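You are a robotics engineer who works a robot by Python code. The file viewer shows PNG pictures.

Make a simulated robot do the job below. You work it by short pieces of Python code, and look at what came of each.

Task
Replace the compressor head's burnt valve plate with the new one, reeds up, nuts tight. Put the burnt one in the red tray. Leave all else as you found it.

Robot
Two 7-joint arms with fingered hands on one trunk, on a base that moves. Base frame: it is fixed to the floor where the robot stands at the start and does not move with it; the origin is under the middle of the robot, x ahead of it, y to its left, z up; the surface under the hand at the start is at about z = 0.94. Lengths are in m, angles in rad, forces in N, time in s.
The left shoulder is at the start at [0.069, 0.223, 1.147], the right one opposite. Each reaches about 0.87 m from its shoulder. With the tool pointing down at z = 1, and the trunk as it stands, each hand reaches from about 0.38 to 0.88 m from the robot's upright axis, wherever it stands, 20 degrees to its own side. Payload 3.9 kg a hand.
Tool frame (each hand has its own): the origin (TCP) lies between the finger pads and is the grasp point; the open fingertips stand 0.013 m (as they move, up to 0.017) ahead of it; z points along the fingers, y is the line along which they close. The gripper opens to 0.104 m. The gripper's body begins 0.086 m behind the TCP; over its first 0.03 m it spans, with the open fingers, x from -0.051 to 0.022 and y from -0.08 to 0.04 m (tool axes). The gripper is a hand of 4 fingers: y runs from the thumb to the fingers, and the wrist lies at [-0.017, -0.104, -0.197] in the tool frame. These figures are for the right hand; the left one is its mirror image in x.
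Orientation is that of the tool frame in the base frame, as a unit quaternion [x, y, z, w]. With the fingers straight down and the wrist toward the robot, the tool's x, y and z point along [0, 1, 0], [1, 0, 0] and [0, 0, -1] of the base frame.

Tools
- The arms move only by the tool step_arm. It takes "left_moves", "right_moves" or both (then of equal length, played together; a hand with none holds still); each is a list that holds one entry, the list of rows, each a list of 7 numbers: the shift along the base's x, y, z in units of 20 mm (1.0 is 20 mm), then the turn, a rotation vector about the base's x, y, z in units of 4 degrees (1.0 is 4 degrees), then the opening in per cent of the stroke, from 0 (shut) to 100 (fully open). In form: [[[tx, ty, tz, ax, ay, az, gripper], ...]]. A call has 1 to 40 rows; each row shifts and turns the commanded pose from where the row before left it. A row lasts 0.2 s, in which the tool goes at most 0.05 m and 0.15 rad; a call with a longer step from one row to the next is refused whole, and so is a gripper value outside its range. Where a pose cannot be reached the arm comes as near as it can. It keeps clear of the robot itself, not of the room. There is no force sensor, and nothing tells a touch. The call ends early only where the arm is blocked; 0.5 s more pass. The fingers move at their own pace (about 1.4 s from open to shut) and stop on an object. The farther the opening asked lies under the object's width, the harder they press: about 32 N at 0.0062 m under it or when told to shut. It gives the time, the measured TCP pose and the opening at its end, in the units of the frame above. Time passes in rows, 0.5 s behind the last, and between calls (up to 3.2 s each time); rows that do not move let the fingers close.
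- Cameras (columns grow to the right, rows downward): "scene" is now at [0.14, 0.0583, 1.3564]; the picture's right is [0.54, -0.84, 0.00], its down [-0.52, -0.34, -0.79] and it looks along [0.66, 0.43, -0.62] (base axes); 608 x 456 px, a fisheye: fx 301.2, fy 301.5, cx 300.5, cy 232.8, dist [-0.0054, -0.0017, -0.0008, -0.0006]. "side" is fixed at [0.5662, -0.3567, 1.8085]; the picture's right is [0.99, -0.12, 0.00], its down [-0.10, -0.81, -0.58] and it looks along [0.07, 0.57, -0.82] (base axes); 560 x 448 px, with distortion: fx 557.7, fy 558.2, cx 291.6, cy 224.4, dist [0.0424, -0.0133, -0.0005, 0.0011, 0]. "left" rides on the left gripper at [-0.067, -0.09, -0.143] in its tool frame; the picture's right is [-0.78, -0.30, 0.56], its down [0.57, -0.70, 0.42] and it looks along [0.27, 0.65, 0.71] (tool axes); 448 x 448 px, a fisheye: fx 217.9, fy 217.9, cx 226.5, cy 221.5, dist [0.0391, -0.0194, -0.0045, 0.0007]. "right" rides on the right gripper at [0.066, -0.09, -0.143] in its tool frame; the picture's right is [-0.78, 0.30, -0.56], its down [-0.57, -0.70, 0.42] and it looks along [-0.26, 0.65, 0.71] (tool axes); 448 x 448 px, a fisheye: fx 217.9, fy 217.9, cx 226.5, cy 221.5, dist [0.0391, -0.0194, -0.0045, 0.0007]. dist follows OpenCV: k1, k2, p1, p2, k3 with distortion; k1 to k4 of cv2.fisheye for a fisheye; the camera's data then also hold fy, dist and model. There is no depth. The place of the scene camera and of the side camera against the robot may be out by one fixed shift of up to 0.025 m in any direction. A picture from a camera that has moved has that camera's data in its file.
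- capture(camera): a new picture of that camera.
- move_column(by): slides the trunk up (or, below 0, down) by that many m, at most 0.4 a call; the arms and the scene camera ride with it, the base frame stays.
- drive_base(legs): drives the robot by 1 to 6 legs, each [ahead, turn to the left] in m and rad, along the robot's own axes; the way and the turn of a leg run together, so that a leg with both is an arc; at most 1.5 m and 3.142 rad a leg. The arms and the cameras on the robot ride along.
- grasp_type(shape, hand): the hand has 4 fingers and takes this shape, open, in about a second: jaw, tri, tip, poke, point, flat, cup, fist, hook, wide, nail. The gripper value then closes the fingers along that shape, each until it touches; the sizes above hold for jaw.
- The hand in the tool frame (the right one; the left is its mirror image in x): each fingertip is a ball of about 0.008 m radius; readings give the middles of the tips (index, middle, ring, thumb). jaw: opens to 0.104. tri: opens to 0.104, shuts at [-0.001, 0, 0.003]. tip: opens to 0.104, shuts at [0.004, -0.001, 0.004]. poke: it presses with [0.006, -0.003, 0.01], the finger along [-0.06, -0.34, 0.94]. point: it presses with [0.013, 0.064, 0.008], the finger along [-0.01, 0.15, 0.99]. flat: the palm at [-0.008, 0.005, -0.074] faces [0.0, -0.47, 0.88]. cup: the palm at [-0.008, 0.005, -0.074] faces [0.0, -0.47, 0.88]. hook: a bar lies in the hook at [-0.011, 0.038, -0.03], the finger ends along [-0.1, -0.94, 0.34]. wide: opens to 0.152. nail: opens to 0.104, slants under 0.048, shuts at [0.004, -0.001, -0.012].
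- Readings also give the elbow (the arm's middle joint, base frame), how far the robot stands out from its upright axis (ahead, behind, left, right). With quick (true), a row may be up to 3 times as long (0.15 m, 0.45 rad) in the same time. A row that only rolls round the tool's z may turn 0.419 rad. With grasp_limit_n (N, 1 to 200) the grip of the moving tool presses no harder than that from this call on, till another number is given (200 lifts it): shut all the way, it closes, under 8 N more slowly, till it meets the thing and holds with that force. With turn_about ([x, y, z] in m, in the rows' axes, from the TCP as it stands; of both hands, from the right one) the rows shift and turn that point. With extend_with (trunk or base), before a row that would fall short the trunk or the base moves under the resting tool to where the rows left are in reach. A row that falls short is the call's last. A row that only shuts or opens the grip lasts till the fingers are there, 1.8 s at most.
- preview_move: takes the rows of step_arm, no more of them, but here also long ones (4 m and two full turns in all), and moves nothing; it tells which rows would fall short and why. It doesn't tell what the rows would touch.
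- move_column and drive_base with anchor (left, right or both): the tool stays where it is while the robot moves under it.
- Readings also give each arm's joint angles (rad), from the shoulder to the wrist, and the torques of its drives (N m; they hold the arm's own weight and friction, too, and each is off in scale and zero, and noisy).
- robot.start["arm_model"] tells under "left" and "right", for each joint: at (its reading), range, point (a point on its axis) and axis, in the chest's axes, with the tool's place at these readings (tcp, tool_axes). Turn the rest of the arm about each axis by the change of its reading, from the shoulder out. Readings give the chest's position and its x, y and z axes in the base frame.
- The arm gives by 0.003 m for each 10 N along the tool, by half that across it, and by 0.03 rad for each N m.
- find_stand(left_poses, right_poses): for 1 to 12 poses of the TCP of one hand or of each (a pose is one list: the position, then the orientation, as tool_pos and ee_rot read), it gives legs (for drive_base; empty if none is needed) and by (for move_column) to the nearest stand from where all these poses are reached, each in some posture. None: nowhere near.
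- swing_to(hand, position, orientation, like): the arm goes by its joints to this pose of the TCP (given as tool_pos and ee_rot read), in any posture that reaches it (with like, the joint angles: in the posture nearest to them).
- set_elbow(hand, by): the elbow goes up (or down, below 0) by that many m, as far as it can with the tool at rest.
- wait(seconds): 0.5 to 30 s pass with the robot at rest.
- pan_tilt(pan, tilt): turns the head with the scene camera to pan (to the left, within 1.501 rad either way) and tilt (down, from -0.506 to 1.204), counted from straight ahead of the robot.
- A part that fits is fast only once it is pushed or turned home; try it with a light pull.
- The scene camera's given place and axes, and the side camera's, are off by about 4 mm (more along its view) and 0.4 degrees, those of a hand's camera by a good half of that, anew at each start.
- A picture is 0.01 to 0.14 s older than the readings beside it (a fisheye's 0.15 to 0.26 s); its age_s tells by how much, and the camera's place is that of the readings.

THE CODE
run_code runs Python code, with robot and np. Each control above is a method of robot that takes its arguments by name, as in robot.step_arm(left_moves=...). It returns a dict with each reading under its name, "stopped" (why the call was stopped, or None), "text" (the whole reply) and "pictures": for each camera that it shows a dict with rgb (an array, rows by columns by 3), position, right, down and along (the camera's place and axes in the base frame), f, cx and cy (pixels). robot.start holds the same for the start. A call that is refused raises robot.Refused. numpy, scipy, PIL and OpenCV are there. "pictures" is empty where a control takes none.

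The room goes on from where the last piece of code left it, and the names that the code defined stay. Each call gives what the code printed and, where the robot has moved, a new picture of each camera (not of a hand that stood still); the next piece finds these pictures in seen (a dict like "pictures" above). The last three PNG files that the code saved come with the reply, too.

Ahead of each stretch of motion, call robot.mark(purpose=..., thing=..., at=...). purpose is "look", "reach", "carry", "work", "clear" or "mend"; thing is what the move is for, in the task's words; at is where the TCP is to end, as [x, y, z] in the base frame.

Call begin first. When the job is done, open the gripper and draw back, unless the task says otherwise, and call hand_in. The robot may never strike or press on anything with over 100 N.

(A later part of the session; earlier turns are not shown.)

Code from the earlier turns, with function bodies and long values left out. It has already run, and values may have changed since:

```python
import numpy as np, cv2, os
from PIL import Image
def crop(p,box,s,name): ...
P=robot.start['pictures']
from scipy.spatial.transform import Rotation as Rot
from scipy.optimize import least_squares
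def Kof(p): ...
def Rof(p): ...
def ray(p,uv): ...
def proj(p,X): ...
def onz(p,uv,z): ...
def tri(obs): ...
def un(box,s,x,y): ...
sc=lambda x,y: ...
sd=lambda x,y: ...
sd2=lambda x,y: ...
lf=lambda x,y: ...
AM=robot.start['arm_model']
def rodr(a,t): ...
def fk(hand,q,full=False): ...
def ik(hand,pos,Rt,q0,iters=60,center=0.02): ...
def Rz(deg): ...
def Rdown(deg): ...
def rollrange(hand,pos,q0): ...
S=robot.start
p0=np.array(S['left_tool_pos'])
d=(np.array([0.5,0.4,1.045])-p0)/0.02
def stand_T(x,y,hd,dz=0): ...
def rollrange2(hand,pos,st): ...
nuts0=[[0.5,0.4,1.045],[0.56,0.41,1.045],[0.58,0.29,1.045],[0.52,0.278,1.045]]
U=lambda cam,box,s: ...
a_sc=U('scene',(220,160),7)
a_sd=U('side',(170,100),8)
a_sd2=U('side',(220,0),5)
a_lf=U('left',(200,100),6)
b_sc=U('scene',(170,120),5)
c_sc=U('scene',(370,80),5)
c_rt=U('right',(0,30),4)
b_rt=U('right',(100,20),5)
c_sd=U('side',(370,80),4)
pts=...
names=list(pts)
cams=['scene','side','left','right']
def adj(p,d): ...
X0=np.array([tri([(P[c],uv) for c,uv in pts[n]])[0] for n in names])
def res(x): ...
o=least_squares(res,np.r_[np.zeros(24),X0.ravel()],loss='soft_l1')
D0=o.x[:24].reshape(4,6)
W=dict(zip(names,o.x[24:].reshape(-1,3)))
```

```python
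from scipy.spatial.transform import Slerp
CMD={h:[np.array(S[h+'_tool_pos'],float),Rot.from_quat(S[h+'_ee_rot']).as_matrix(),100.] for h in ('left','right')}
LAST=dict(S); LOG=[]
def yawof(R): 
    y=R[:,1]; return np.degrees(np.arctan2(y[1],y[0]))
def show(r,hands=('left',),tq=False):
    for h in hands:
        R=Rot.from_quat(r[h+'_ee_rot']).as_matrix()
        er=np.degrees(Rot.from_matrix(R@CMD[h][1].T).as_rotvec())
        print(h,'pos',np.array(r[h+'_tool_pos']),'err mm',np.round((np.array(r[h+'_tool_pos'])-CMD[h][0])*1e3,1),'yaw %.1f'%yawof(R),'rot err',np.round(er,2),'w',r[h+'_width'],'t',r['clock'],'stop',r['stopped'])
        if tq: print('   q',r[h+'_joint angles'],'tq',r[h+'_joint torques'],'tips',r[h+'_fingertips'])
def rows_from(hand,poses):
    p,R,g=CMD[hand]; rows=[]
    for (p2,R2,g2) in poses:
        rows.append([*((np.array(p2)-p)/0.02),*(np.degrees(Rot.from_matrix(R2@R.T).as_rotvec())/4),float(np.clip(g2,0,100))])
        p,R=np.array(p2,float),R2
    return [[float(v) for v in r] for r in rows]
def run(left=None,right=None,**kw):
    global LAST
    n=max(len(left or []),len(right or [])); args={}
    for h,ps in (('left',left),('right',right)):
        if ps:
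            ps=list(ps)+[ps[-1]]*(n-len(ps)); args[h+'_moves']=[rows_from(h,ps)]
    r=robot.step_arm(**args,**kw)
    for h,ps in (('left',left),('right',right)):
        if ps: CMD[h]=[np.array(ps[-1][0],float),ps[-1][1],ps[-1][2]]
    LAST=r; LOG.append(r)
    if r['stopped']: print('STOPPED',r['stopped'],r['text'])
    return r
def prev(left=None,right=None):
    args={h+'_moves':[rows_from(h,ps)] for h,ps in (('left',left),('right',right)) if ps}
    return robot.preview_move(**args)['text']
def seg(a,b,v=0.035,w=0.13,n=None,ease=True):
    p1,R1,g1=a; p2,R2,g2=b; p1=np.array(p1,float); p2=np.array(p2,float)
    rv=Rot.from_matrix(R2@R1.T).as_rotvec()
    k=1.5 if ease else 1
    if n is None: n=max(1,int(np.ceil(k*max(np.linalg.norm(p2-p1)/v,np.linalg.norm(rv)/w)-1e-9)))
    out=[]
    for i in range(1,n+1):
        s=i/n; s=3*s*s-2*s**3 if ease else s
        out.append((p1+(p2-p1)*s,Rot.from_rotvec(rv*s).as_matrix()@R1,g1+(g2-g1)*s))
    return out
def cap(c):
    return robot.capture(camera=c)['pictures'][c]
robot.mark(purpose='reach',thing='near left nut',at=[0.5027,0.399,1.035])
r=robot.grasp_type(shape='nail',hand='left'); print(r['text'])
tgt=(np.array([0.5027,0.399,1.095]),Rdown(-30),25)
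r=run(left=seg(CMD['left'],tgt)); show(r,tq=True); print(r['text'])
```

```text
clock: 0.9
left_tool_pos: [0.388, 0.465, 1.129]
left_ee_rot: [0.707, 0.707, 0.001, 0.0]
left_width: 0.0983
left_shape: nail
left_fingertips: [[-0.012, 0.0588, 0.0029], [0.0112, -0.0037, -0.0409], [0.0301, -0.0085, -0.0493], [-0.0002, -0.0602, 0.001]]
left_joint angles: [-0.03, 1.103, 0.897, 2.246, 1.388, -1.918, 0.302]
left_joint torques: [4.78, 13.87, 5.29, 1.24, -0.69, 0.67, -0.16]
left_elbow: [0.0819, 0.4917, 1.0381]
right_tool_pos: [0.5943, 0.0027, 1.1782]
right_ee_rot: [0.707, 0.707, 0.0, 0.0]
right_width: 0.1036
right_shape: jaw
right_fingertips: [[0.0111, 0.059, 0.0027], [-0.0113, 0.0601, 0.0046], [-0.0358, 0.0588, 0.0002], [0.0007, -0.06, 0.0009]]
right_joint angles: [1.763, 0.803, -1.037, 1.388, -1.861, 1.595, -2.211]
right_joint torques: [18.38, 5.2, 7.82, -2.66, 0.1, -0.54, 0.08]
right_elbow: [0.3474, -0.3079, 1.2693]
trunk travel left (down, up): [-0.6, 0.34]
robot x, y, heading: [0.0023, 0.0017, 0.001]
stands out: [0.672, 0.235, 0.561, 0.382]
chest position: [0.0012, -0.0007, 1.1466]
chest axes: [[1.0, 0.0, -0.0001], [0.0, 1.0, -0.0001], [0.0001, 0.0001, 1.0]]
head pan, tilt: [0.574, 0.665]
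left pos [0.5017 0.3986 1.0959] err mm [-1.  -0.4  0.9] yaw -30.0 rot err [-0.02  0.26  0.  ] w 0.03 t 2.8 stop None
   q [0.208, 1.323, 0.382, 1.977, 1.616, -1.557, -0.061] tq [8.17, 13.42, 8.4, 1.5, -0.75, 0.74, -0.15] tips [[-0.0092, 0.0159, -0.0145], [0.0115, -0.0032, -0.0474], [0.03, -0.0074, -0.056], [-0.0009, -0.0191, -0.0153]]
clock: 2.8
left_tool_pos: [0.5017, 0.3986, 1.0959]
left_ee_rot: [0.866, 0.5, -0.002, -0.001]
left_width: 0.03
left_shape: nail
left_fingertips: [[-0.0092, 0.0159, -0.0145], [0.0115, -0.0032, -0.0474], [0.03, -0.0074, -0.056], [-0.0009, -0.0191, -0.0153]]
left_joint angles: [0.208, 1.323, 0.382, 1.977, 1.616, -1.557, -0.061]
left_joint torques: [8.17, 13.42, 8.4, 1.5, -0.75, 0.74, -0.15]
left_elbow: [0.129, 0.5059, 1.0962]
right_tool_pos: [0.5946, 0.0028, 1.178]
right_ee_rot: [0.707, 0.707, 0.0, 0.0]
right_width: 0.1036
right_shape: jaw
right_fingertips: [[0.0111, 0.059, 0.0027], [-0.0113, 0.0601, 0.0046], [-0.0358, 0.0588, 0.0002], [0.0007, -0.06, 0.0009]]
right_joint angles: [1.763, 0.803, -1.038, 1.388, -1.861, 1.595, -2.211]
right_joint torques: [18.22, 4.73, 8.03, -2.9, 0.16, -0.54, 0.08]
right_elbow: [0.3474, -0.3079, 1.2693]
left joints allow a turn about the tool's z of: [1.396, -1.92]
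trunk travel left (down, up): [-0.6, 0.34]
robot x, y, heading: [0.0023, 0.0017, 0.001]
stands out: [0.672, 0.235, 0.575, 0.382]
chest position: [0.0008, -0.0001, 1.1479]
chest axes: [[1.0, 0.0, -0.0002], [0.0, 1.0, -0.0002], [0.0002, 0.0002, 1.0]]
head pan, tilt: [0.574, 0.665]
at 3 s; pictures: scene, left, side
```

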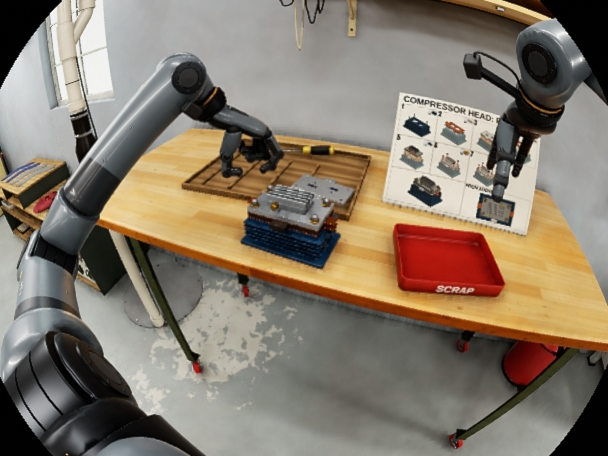

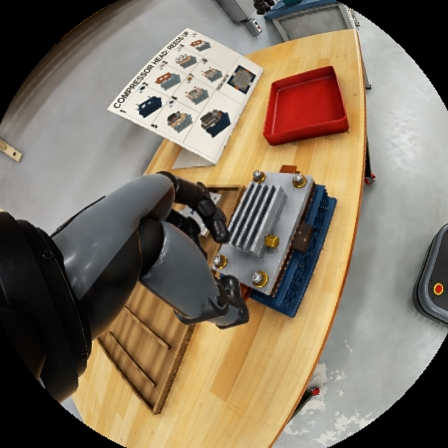

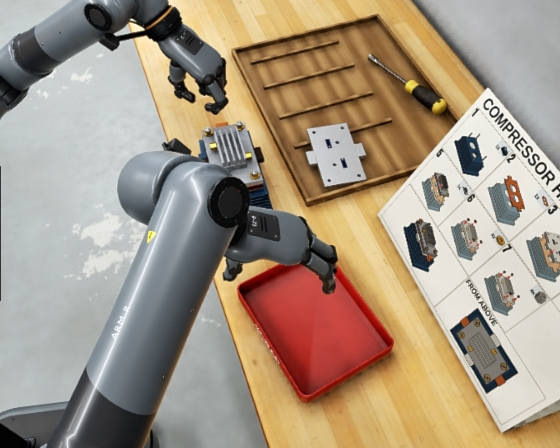

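```python
from PIL import ImageDraw
V1=dict(seen); L1=LAST
def toolT(r,h='left'): return np.array(r[h+'_tool_pos'],float),Rot.from_quat(r[h+'_ee_rot']).as_matrix()
def tipsW(r,h='left'):
    p,R=toolT(r,h); return p+np.array(r[h+'_fingertips'])@R.T
def view(p,box,s,name,marks=(),lines=(),gain=1.0,gamma=1.0):
    a=p['rgb'].astype(float)/255; a=np.clip(a*gain,0,1)**gamma
    im=Image.fromarray((a*255).astype(np.uint8)).crop(box); im=im.resize((im.width*s,im.height*s),Image.BICUBIC)
    d=ImageDraw.Draw(im); f=lambda X:(np.atleast_2d(proj(p,X))-box[:2]+.5)*s-.5
    for X in marks:
        for u in f(X): d.ellipse([u[0]-3,u[1]-3,u[0]+3,u[1]+3],outline=(255,0,255))
    for L in lines: d.line([tuple(u) for u in f(L)],fill=(0,255,0))
    im.save(name)
view(V1['left'],(190,160,340,335),6,'a.png',marks=[tipsW(L1)[[0,3]],[W[k] for k in('nNL','nFL','nFR','nNR')]],gamma=0.7)
view(V1['scene'],(200,110,350,240),7,'b.png',gamma=0.7)
view(V1['left'],(240,258,280,298),20,'c.png')
```

```text
at 3 s; pictures: a.png, b.png, c.png
```

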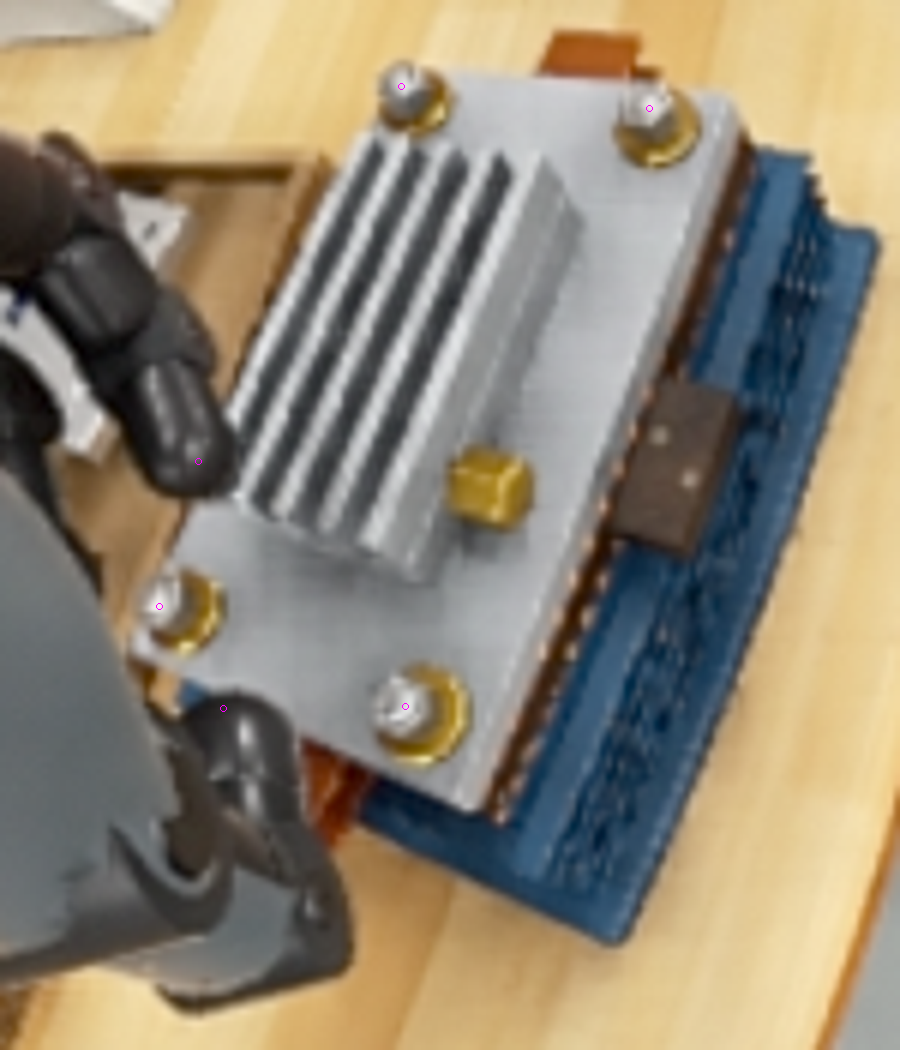

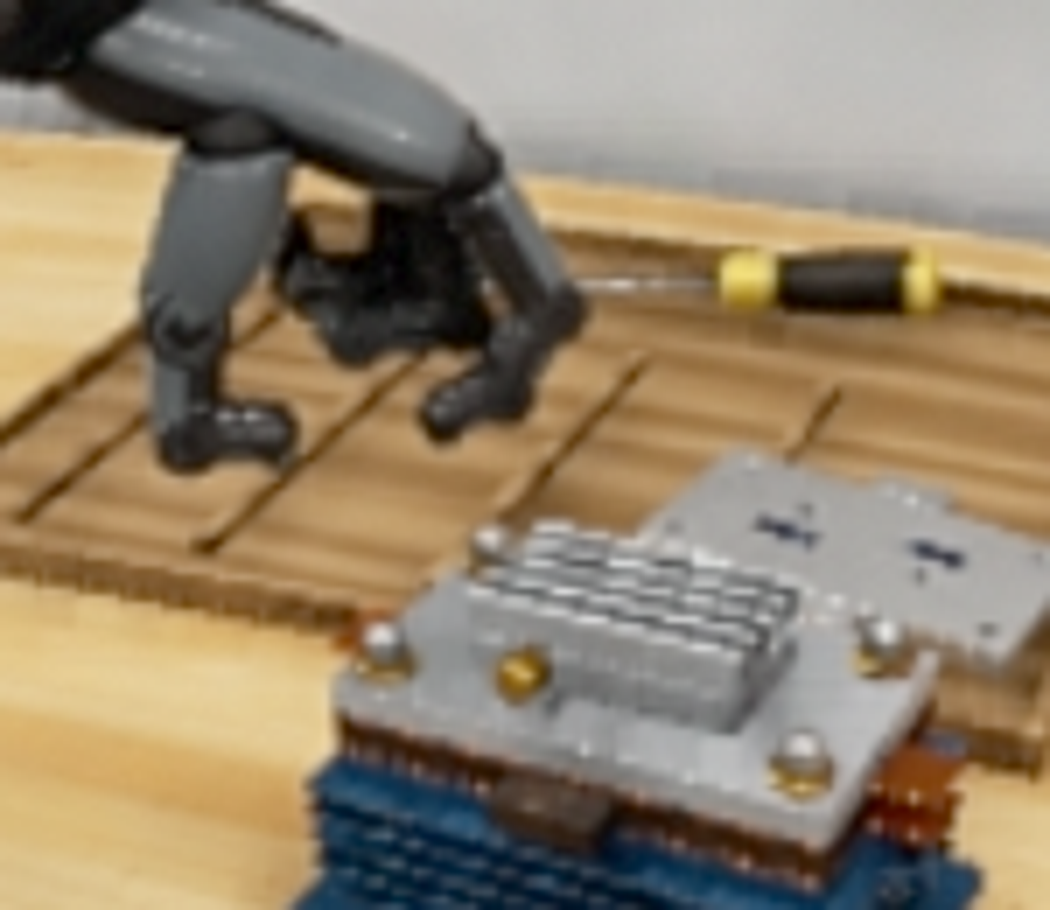

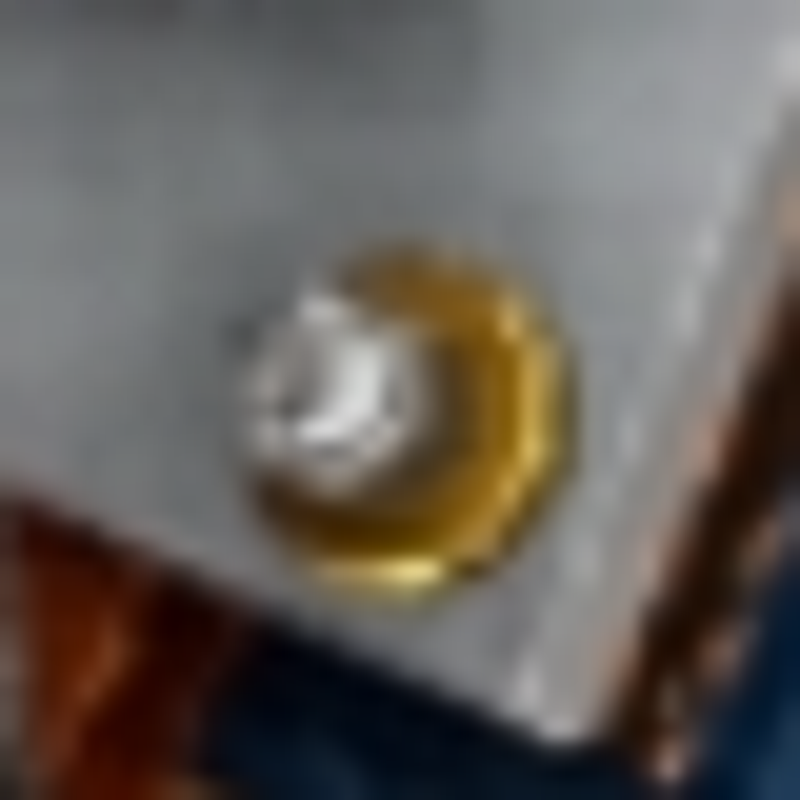

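```python
r=robot.grasp_type(shape='tip',hand='left'); print(r['left_fingertips'],r['left_width']); CMD['left'][2]=100
tgt=(np.array([0.5027,0.399,1.075]),Rdown(-120),22)
r=run(left=seg(CMD['left'],tgt)); show(r,tq=True)
```

```text
[[-0.012, 0.0569, 0.0031], [0.0113, -0.0038, -0.0462], [0.0304, -0.0077, -0.0538], [-0.0001, -0.0575, 0.0018]] 0.0972
left pos [0.5013 0.4003 1.0757] err mm [-1.4  1.3  0.7] yaw -120.0 rot err [ 0.08 -0.14 -0.02] w 0.022 t 8.1 stop None
   q [1.201, 1.456, -0.827, 1.351, 2.32, -2.007, -1.637] tq [13.01, 10.28, 8.71, 0.15, -0.15, -0.03, -0.19] tips [[-0.0083, 0.0175, 0.004], [0.0113, -0.0038, -0.0462], [0.0304, -0.0077, -0.0538], [-0.0002, -0.0196, 0.0032]]
at 8 s; pictures: scene, left, side
```

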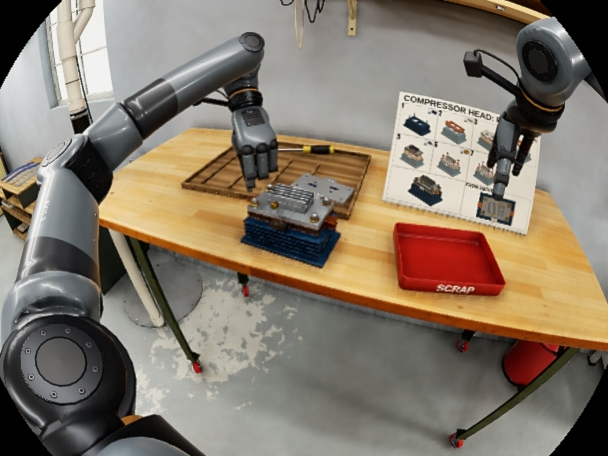

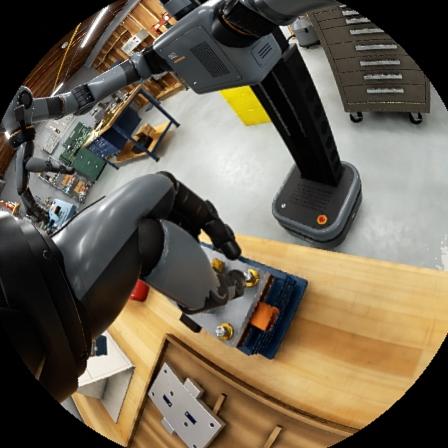

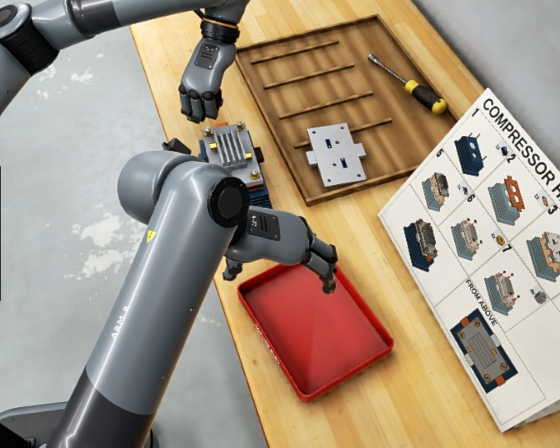

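```python
V2=dict(seen); L2=LAST
view(V2['left'],(170,210,320,370),7,'a.png',marks=[tipsW(L2)[[0,3]],[W[k] for k in('nNL','nFL','nFR','nNR')]],gamma=0.7)
view(V2['left'],(204,310,244,350),20,'b.png')
view(V2['left'],(140,350,240,448),9,'c.png',marks=[[W[k] for k in('hNL','hFL','hFR','hNR')]])
for V,L in ((P,S),(V1,L1),(V2,L2)):
    p,R=toolT(L); c=V['left']; print(R.T@(c['position']-p), (Rof(c)@R).ravel())
```

```text
[-0.0651 -0.0917 -0.146 ] [-0.7754 -0.2982  0.5566  0.5734 -0.7017  0.4229  0.2645  0.6471  0.7151]
[-0.0657 -0.0917 -0.1447] [-0.7762 -0.2957  0.5568  0.5721 -0.7014  0.4251  0.2648  0.6485  0.7137]
[-0.066  -0.0905 -0.1437] [-0.7773 -0.2942  0.5562  0.5701 -0.7032  0.4248  0.2662  0.6472  0.7143]
at 8 s; pictures: a.png, b.png, c.png
```

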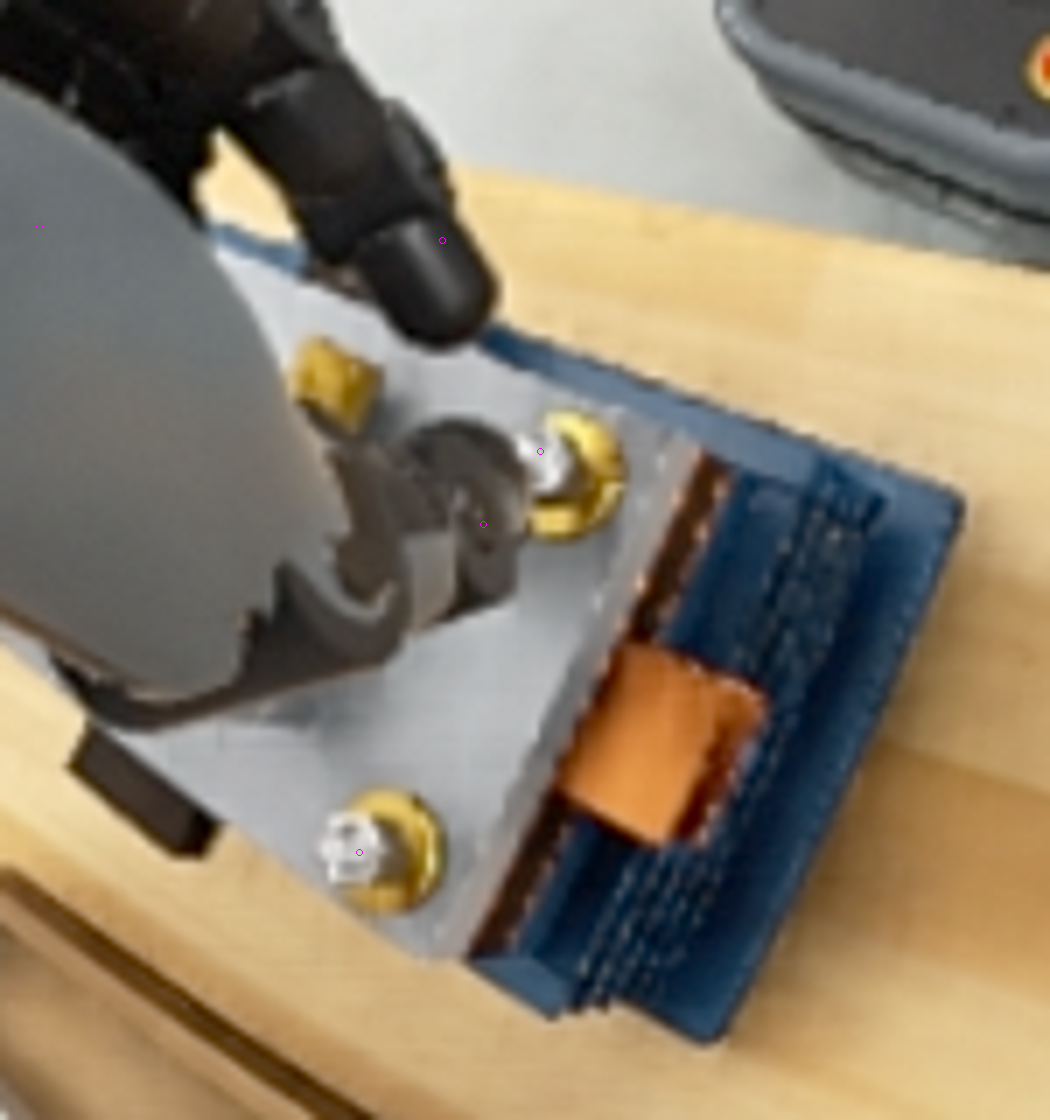

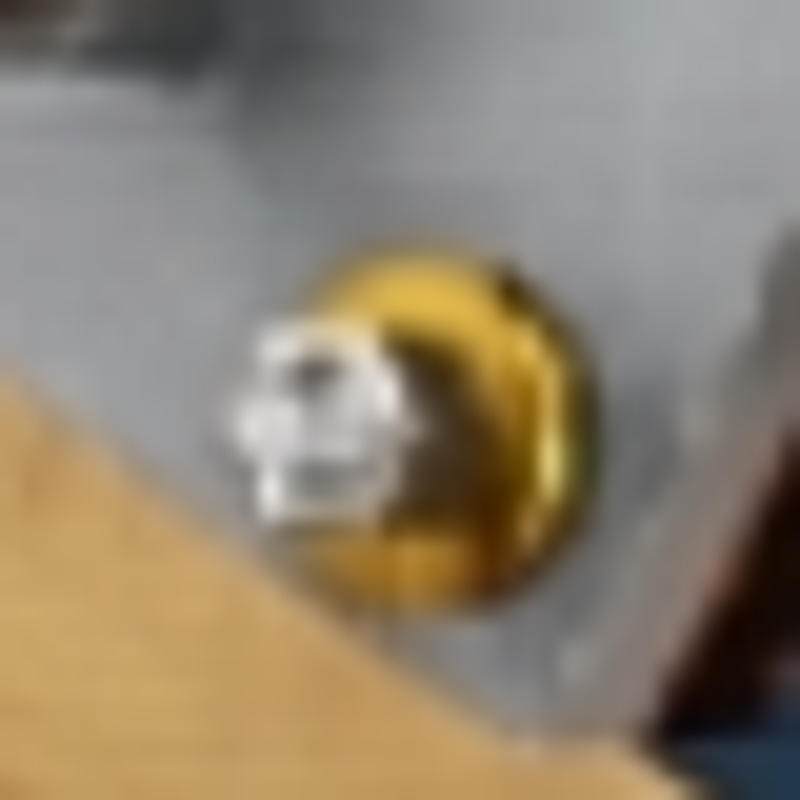

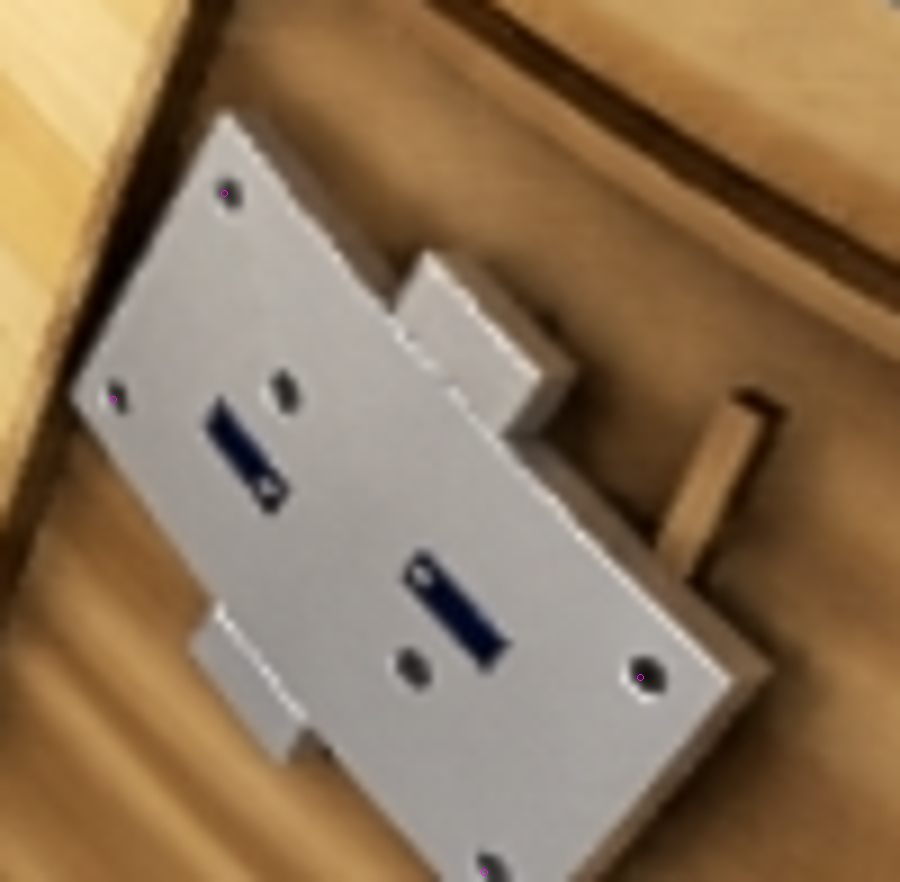

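```python
r=robot.capture(camera='left'); print(r['text']); print({k:v for k,v in r['pictures']['left'].items() if k!='rgb'})
print({k:v for k,v in V2['left'].items() if k!='rgb'})
print(L2['text']); print(L2['pictures'].keys())
view(r['pictures']['left'],(170,210,320,370),7,'a.png',marks=[tipsW(L2)[[0,3]]],gamma=0.7)
view(V2['side'],(160,40,280,180),8,'b.png',gamma=0.6)
view(V2['scene'],(210,100,330,230),8,'c.png',gamma=0.6)
```

```text
taken
{'position': array([0.4891, 0.5115, 1.2195]), 'right': array([-0.5245,  0.6443, -0.5566]), 'down': array([ 0.8465,  0.3243, -0.4222]), 'along': array([-0.0916, -0.6925, -0.7155]), 'f': 217.9, 'cx': 226.5, 'cy': 221.5, 'fy': 217.9, 'dist': array([ 0.0391, -0.0194, -0.0045,  0.0007]), 'model': 'fisheye', 'age_s': 0.164}
{'position': array([0.4891, 0.5115, 1.2195]), 'right': array([-0.5245,  0.6443, -0.5566]), 'down': array([ 0.8465,  0.3243, -0.4222]), 'along': array([-0.0916, -0.6925, -0.7155]), 'f': 217.9, 'cx': 226.5, 'cy': 221.5, 'fy': 217.9, 'dist': array([ 0.0391, -0.0194, -0.0045,  0.0007]), 'model': 'fisheye', 'age_s': 0.164}
clock: 8.1
left_tool_pos: [0.5013, 0.4003, 1.0757]
left_ee_rot: [0.966, -0.259, 0.001, -0.001]
left_width: 0.022
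left_shape: tip
left_fingertips: [[-0.0083, 0.0175, 0.004], [0.0113, -0.0038, -0.0462], [0.0304, -0.0077, -0.0538], [-0.0002, -0.0196, 0.0032]]
left_joint angles: [1.201, 1.456, -0.827, 1.351, 2.32, -2.007, -1.637]
left_joint torques: [13.01, 10.28, 8.71, 0.15, -0.15, -0.03, -0.19]
left_elbow: [0.2269, 0.4727, 1.2054]
right_tool_pos: [0.5945, 0.0029, 1.1781]
right_ee_rot: [0.707, 0.707, 0.0, 0.0]
right_width: 0.1036
right_shape: jaw
right_fingertips: [[0.0111, 0.059, 0.0027], [-0.0113, 0.0601, 0.0046], [-0.0354, 0.0601, 0.0], [0.0007, -0.06, 0.0009]]
right_joint angles: [1.768, 0.805, -1.042, 1.384, -1.855, 1.593, -2.213]
right_joint torques: [18.03, 5.48, 7.81, -2.41, 0.11, -0.62, 0.07]
right_elbow: [0.3474, -0.3079, 1.2693]
left joints allow a turn about the tool's z of: [0.0, -3.491]
trunk travel left (down, up): [-0.6, 0.34]
robot x, y, heading: [0.0023, 0.0017, 0.001]
stands out: [0.672, 0.235, 0.542, 0.381]
chest position: [0.0014, -0.0004, 1.1471]
chest axes: [[1.0, 0.0, -0.0001], [0.0, 1.0, -0.0001], [0.0001, 0.0001, 1.0]]
head pan, tilt: [0.574, 0.665]
dict_keys([])
at 8 s; pictures: a.png, b.png, c.png
```

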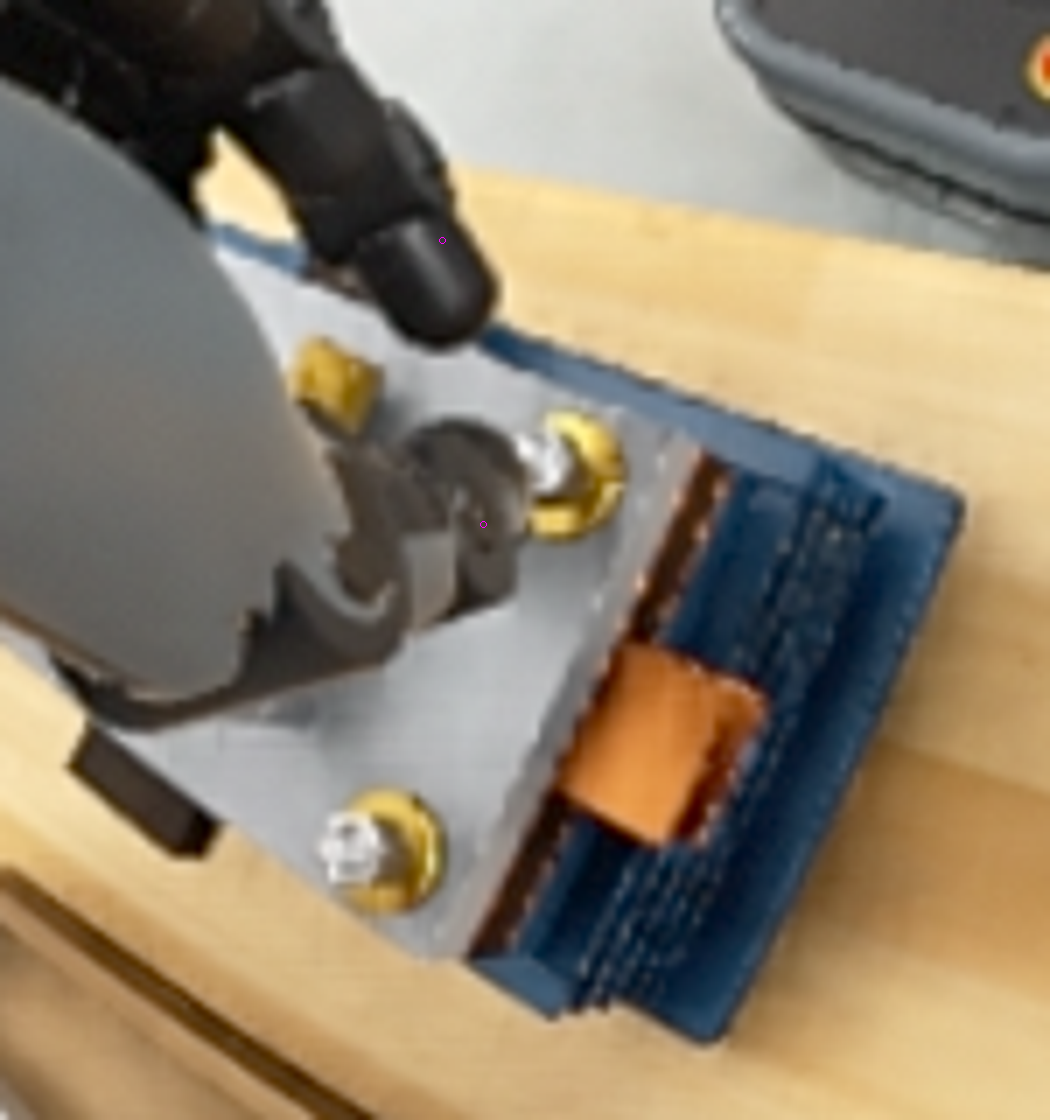

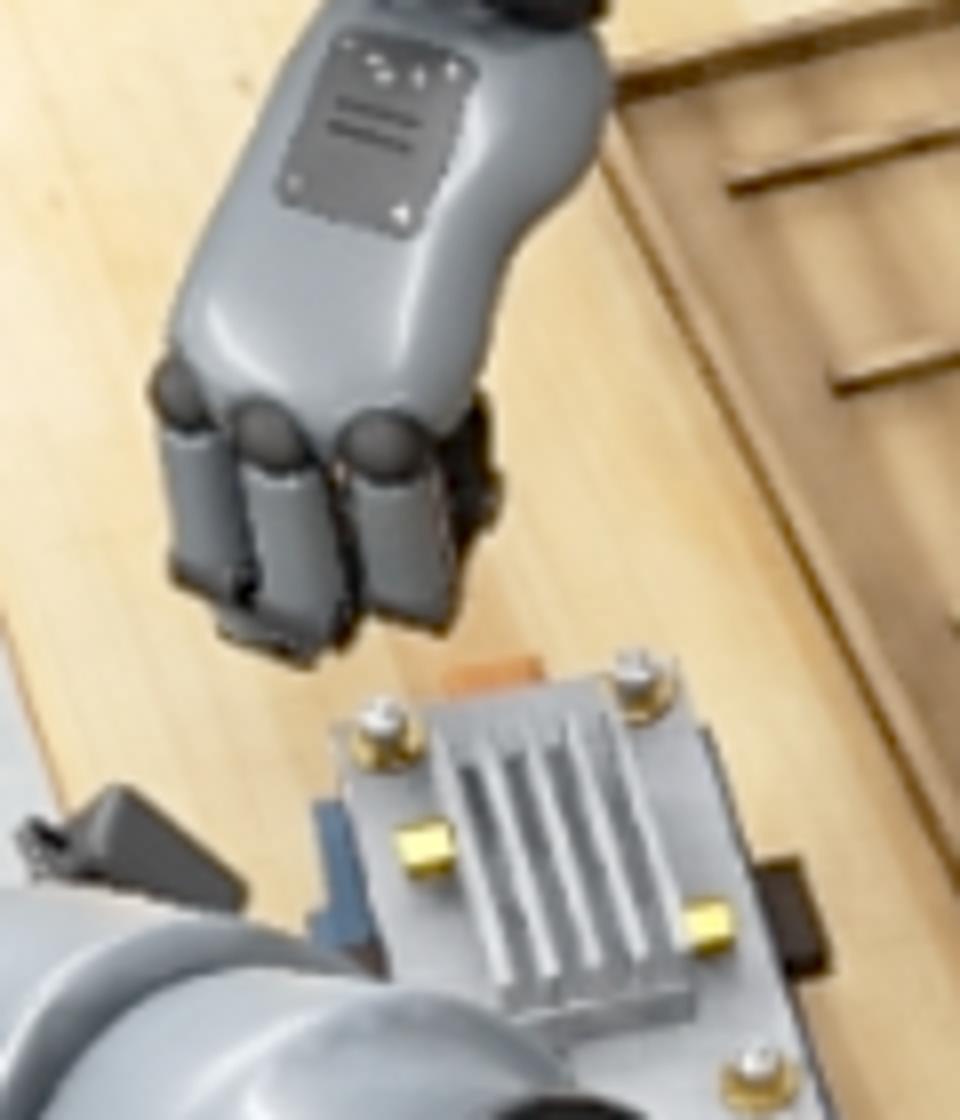

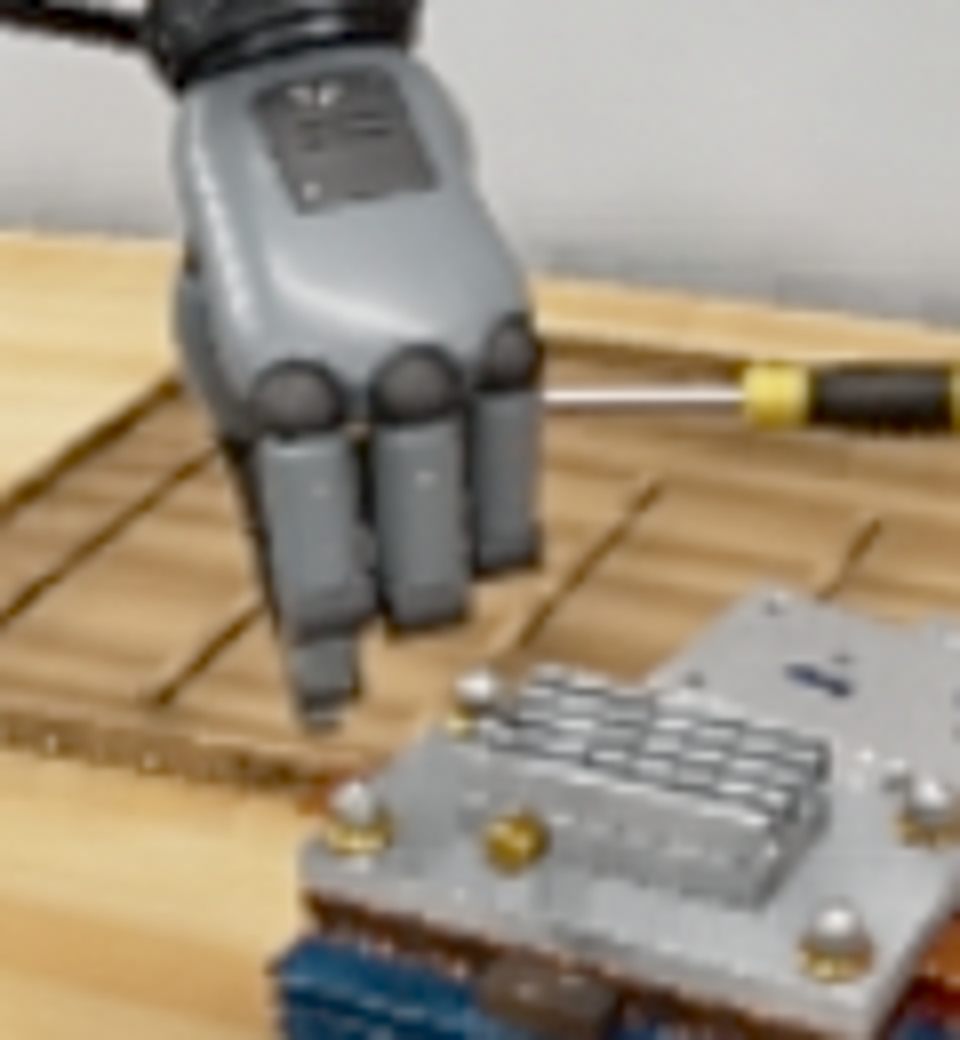

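```python
r=robot.wait(seconds=0.5); show(r,tq=True)
c=cap('left'); p,R=toolT(r); print(R.T@(c['position']-p), c['position'])
view(c,(170,210,320,370),7,'a.png',marks=[tipsW(r)[[0,3]]],gamma=0.7)
```

```text
left pos [0.5013 0.4003 1.0758] err mm [-1.4  1.3  0.8] yaw -119.8 rot err [ 0.22 -0.06  0.2 ] w 0.0217 t 8.6 stop None
   q [1.199, 1.456, -0.827, 1.353, 2.32, -2.007, -1.635] tq [13.4, 9.97, 8.37, 0.15, -0.11, -0.06, -0.18] tips [[-0.0078, 0.0182, 0.0038], [0.0114, -0.0031, -0.046], [0.0304, -0.0077, -0.0538], [0.0006, -0.02, 0.0027]]
[-0.0659 -0.0909 -0.1434] [0.4891 0.5114 1.2196]
at 9 s; pictures: scene, side, a.png
```

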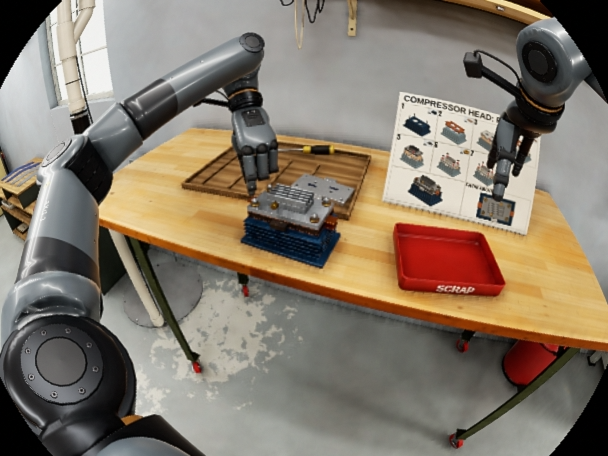

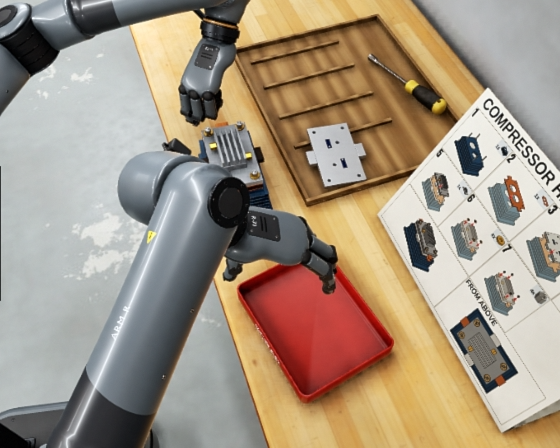

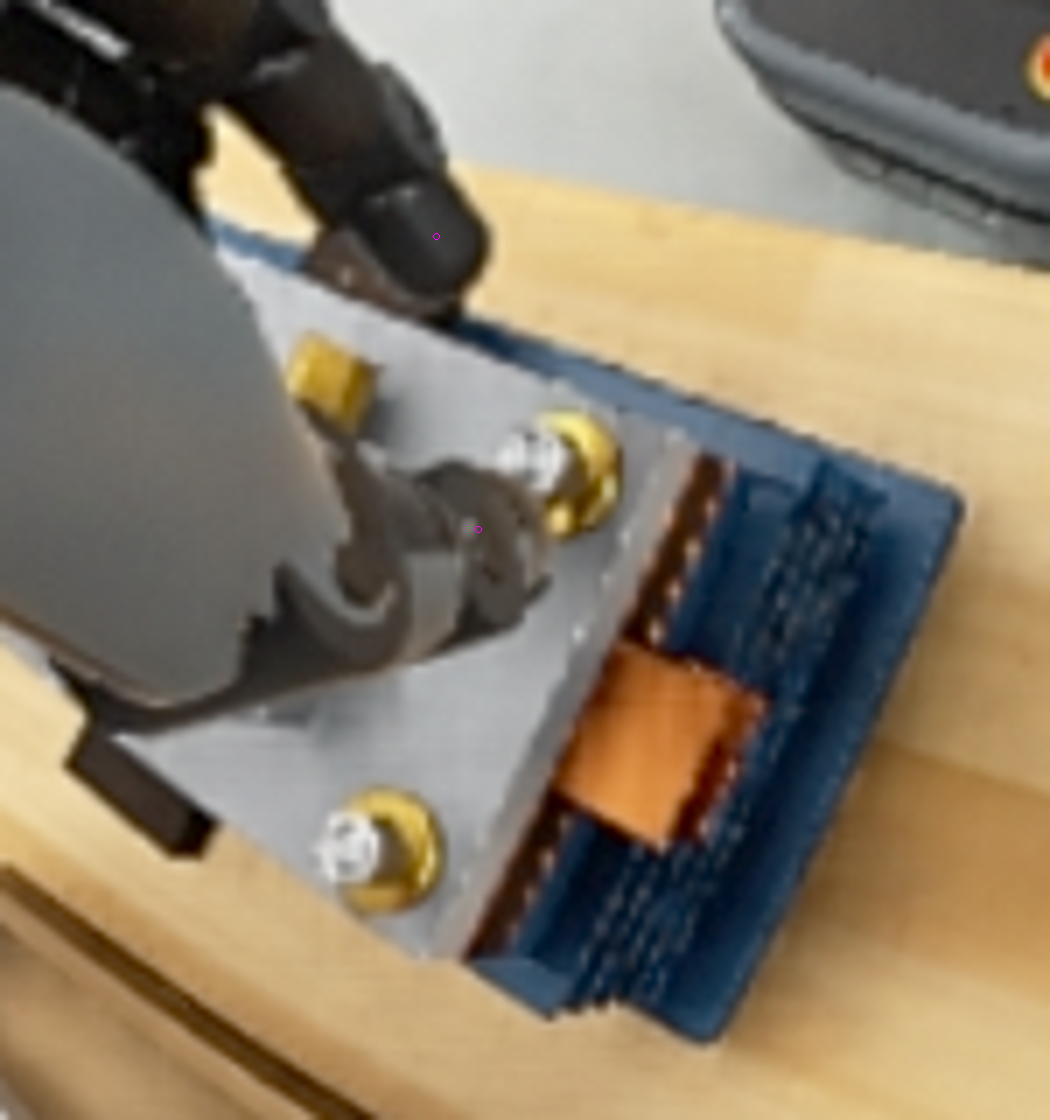

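```python
V2['left']=c; L2=r
def rect(p,cen,yaw,hu,hv,res=0.0002,gamma=0.8,R=None):
    # picture: right = -v (robot's right), up = +u (ahead)
    v=np.arange(hv,-hv,-res); u=np.arange(hu,-hu,-res)
    Vv,Uu=np.meshgrid(v,u); Rm=Rz(yaw) if R is None else R
    X=np.array(cen)+np.stack([Uu.ravel(),Vv.ravel(),0*Uu.ravel()],1)@Rm.T
    uv=proj(p,X).astype(np.float32).reshape(*Uu.shape,2)
    im=cv2.remap(p['rgb'],uv[...,0],uv[...,1],cv2.INTER_CUBIC)
    return (255*(im/255.)**gamma).astype(np.uint8)
def grid(im,hu,hv,res,step=0.01,circ=(),poly=()):
    I=Image.fromarray(im); d=ImageDraw.Draw(I)
    f=lambda u,v:((hv-v)/res,(hu-u)/res)
    if step:
      for u in np.arange(-round(hu/step),round(hu/step)+1)*step:
        for v in np.arange(-round(hv/step),round(hv/step)+1)*step:
            x,y=f(u,v); k=5 if (abs(u)<1e-9 or abs(v)<1e-9) else 2
            d.line([x-k,y,x+k,y],fill=(0,255,0)); d.line([x,y-k,x,y+k],fill=(0,255,0))
    for (u,v,rr) in circ:
        x,y=f(u,v); q=rr/res; d.ellipse([x-q,y-q,x+q,y+q],outline=(255,0,255))
    for L in poly: d.line([f(*q) for q in L],fill=(255,0,255))
    return np.array(I)
HC=np.array([0.5425,0.3425]); HY=9.0
holes=[(a*0.03,b*0.0625) for a in(-1,1) for b in (-1,1)]
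for nm,V in (('a',P),('b',V1),('c',V2)):
    im=rect(V['left'],[*HC,1.030],HY,0.065,0.11)
    Image.fromarray(grid(im,0.065,0.11,0.0002,circ=[(u,v,0.009) for u,v in holes])).save(nm+'.png')
```

```text
at 9 s; pictures: a.png, b.png, c.png
```

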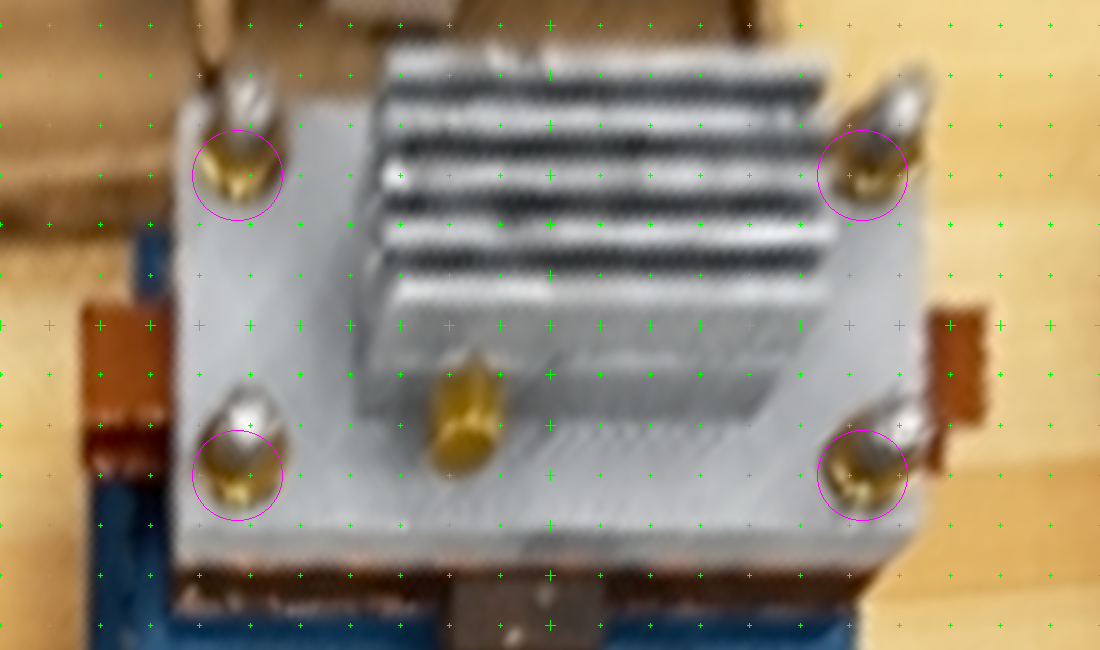

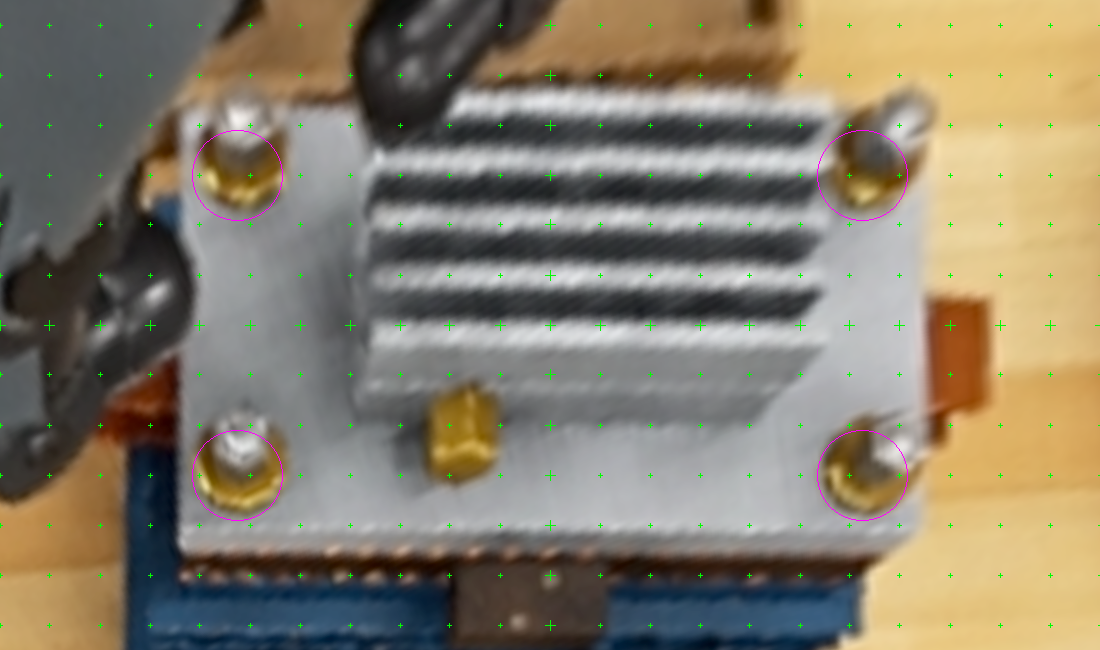

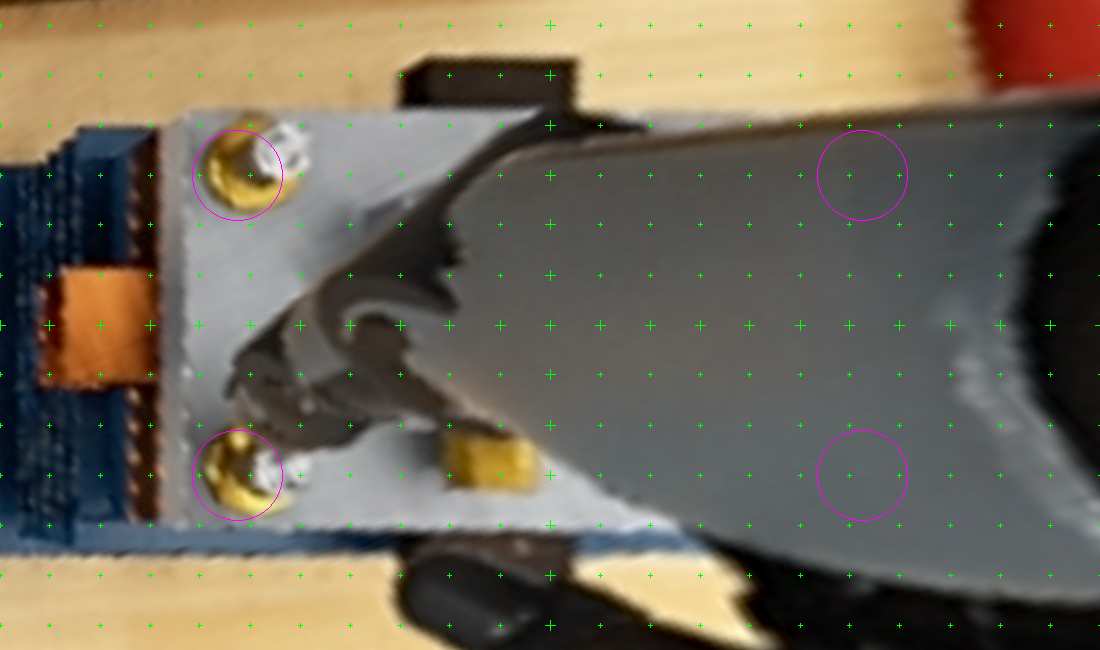

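```python
def loc(u,v,z): return np.array([*HC,0])+Rz(HY)@np.array([u,v,0])+[0,0,z]
def tile(ims,cols):
    rows=[np.hstack(ims[i:i+cols]) for i in range(0,len(ims),cols)]
    return np.vstack(rows)
ims=[]
for (u,v) in ((-0.029,0.062),(0.031,0.062)):
    for V in (P,V1,V2):
        im=rect(V['left'],loc(u,v,1.042),HY,0.02,0.02,res=0.0001,gamma=1.2)
        ims.append(grid(im,0.02,0.02,0.0001,step=0.005))
Image.fromarray(tile(ims,3)).save('a.png')
```

```text
at 9 s; pictures: a.png
```

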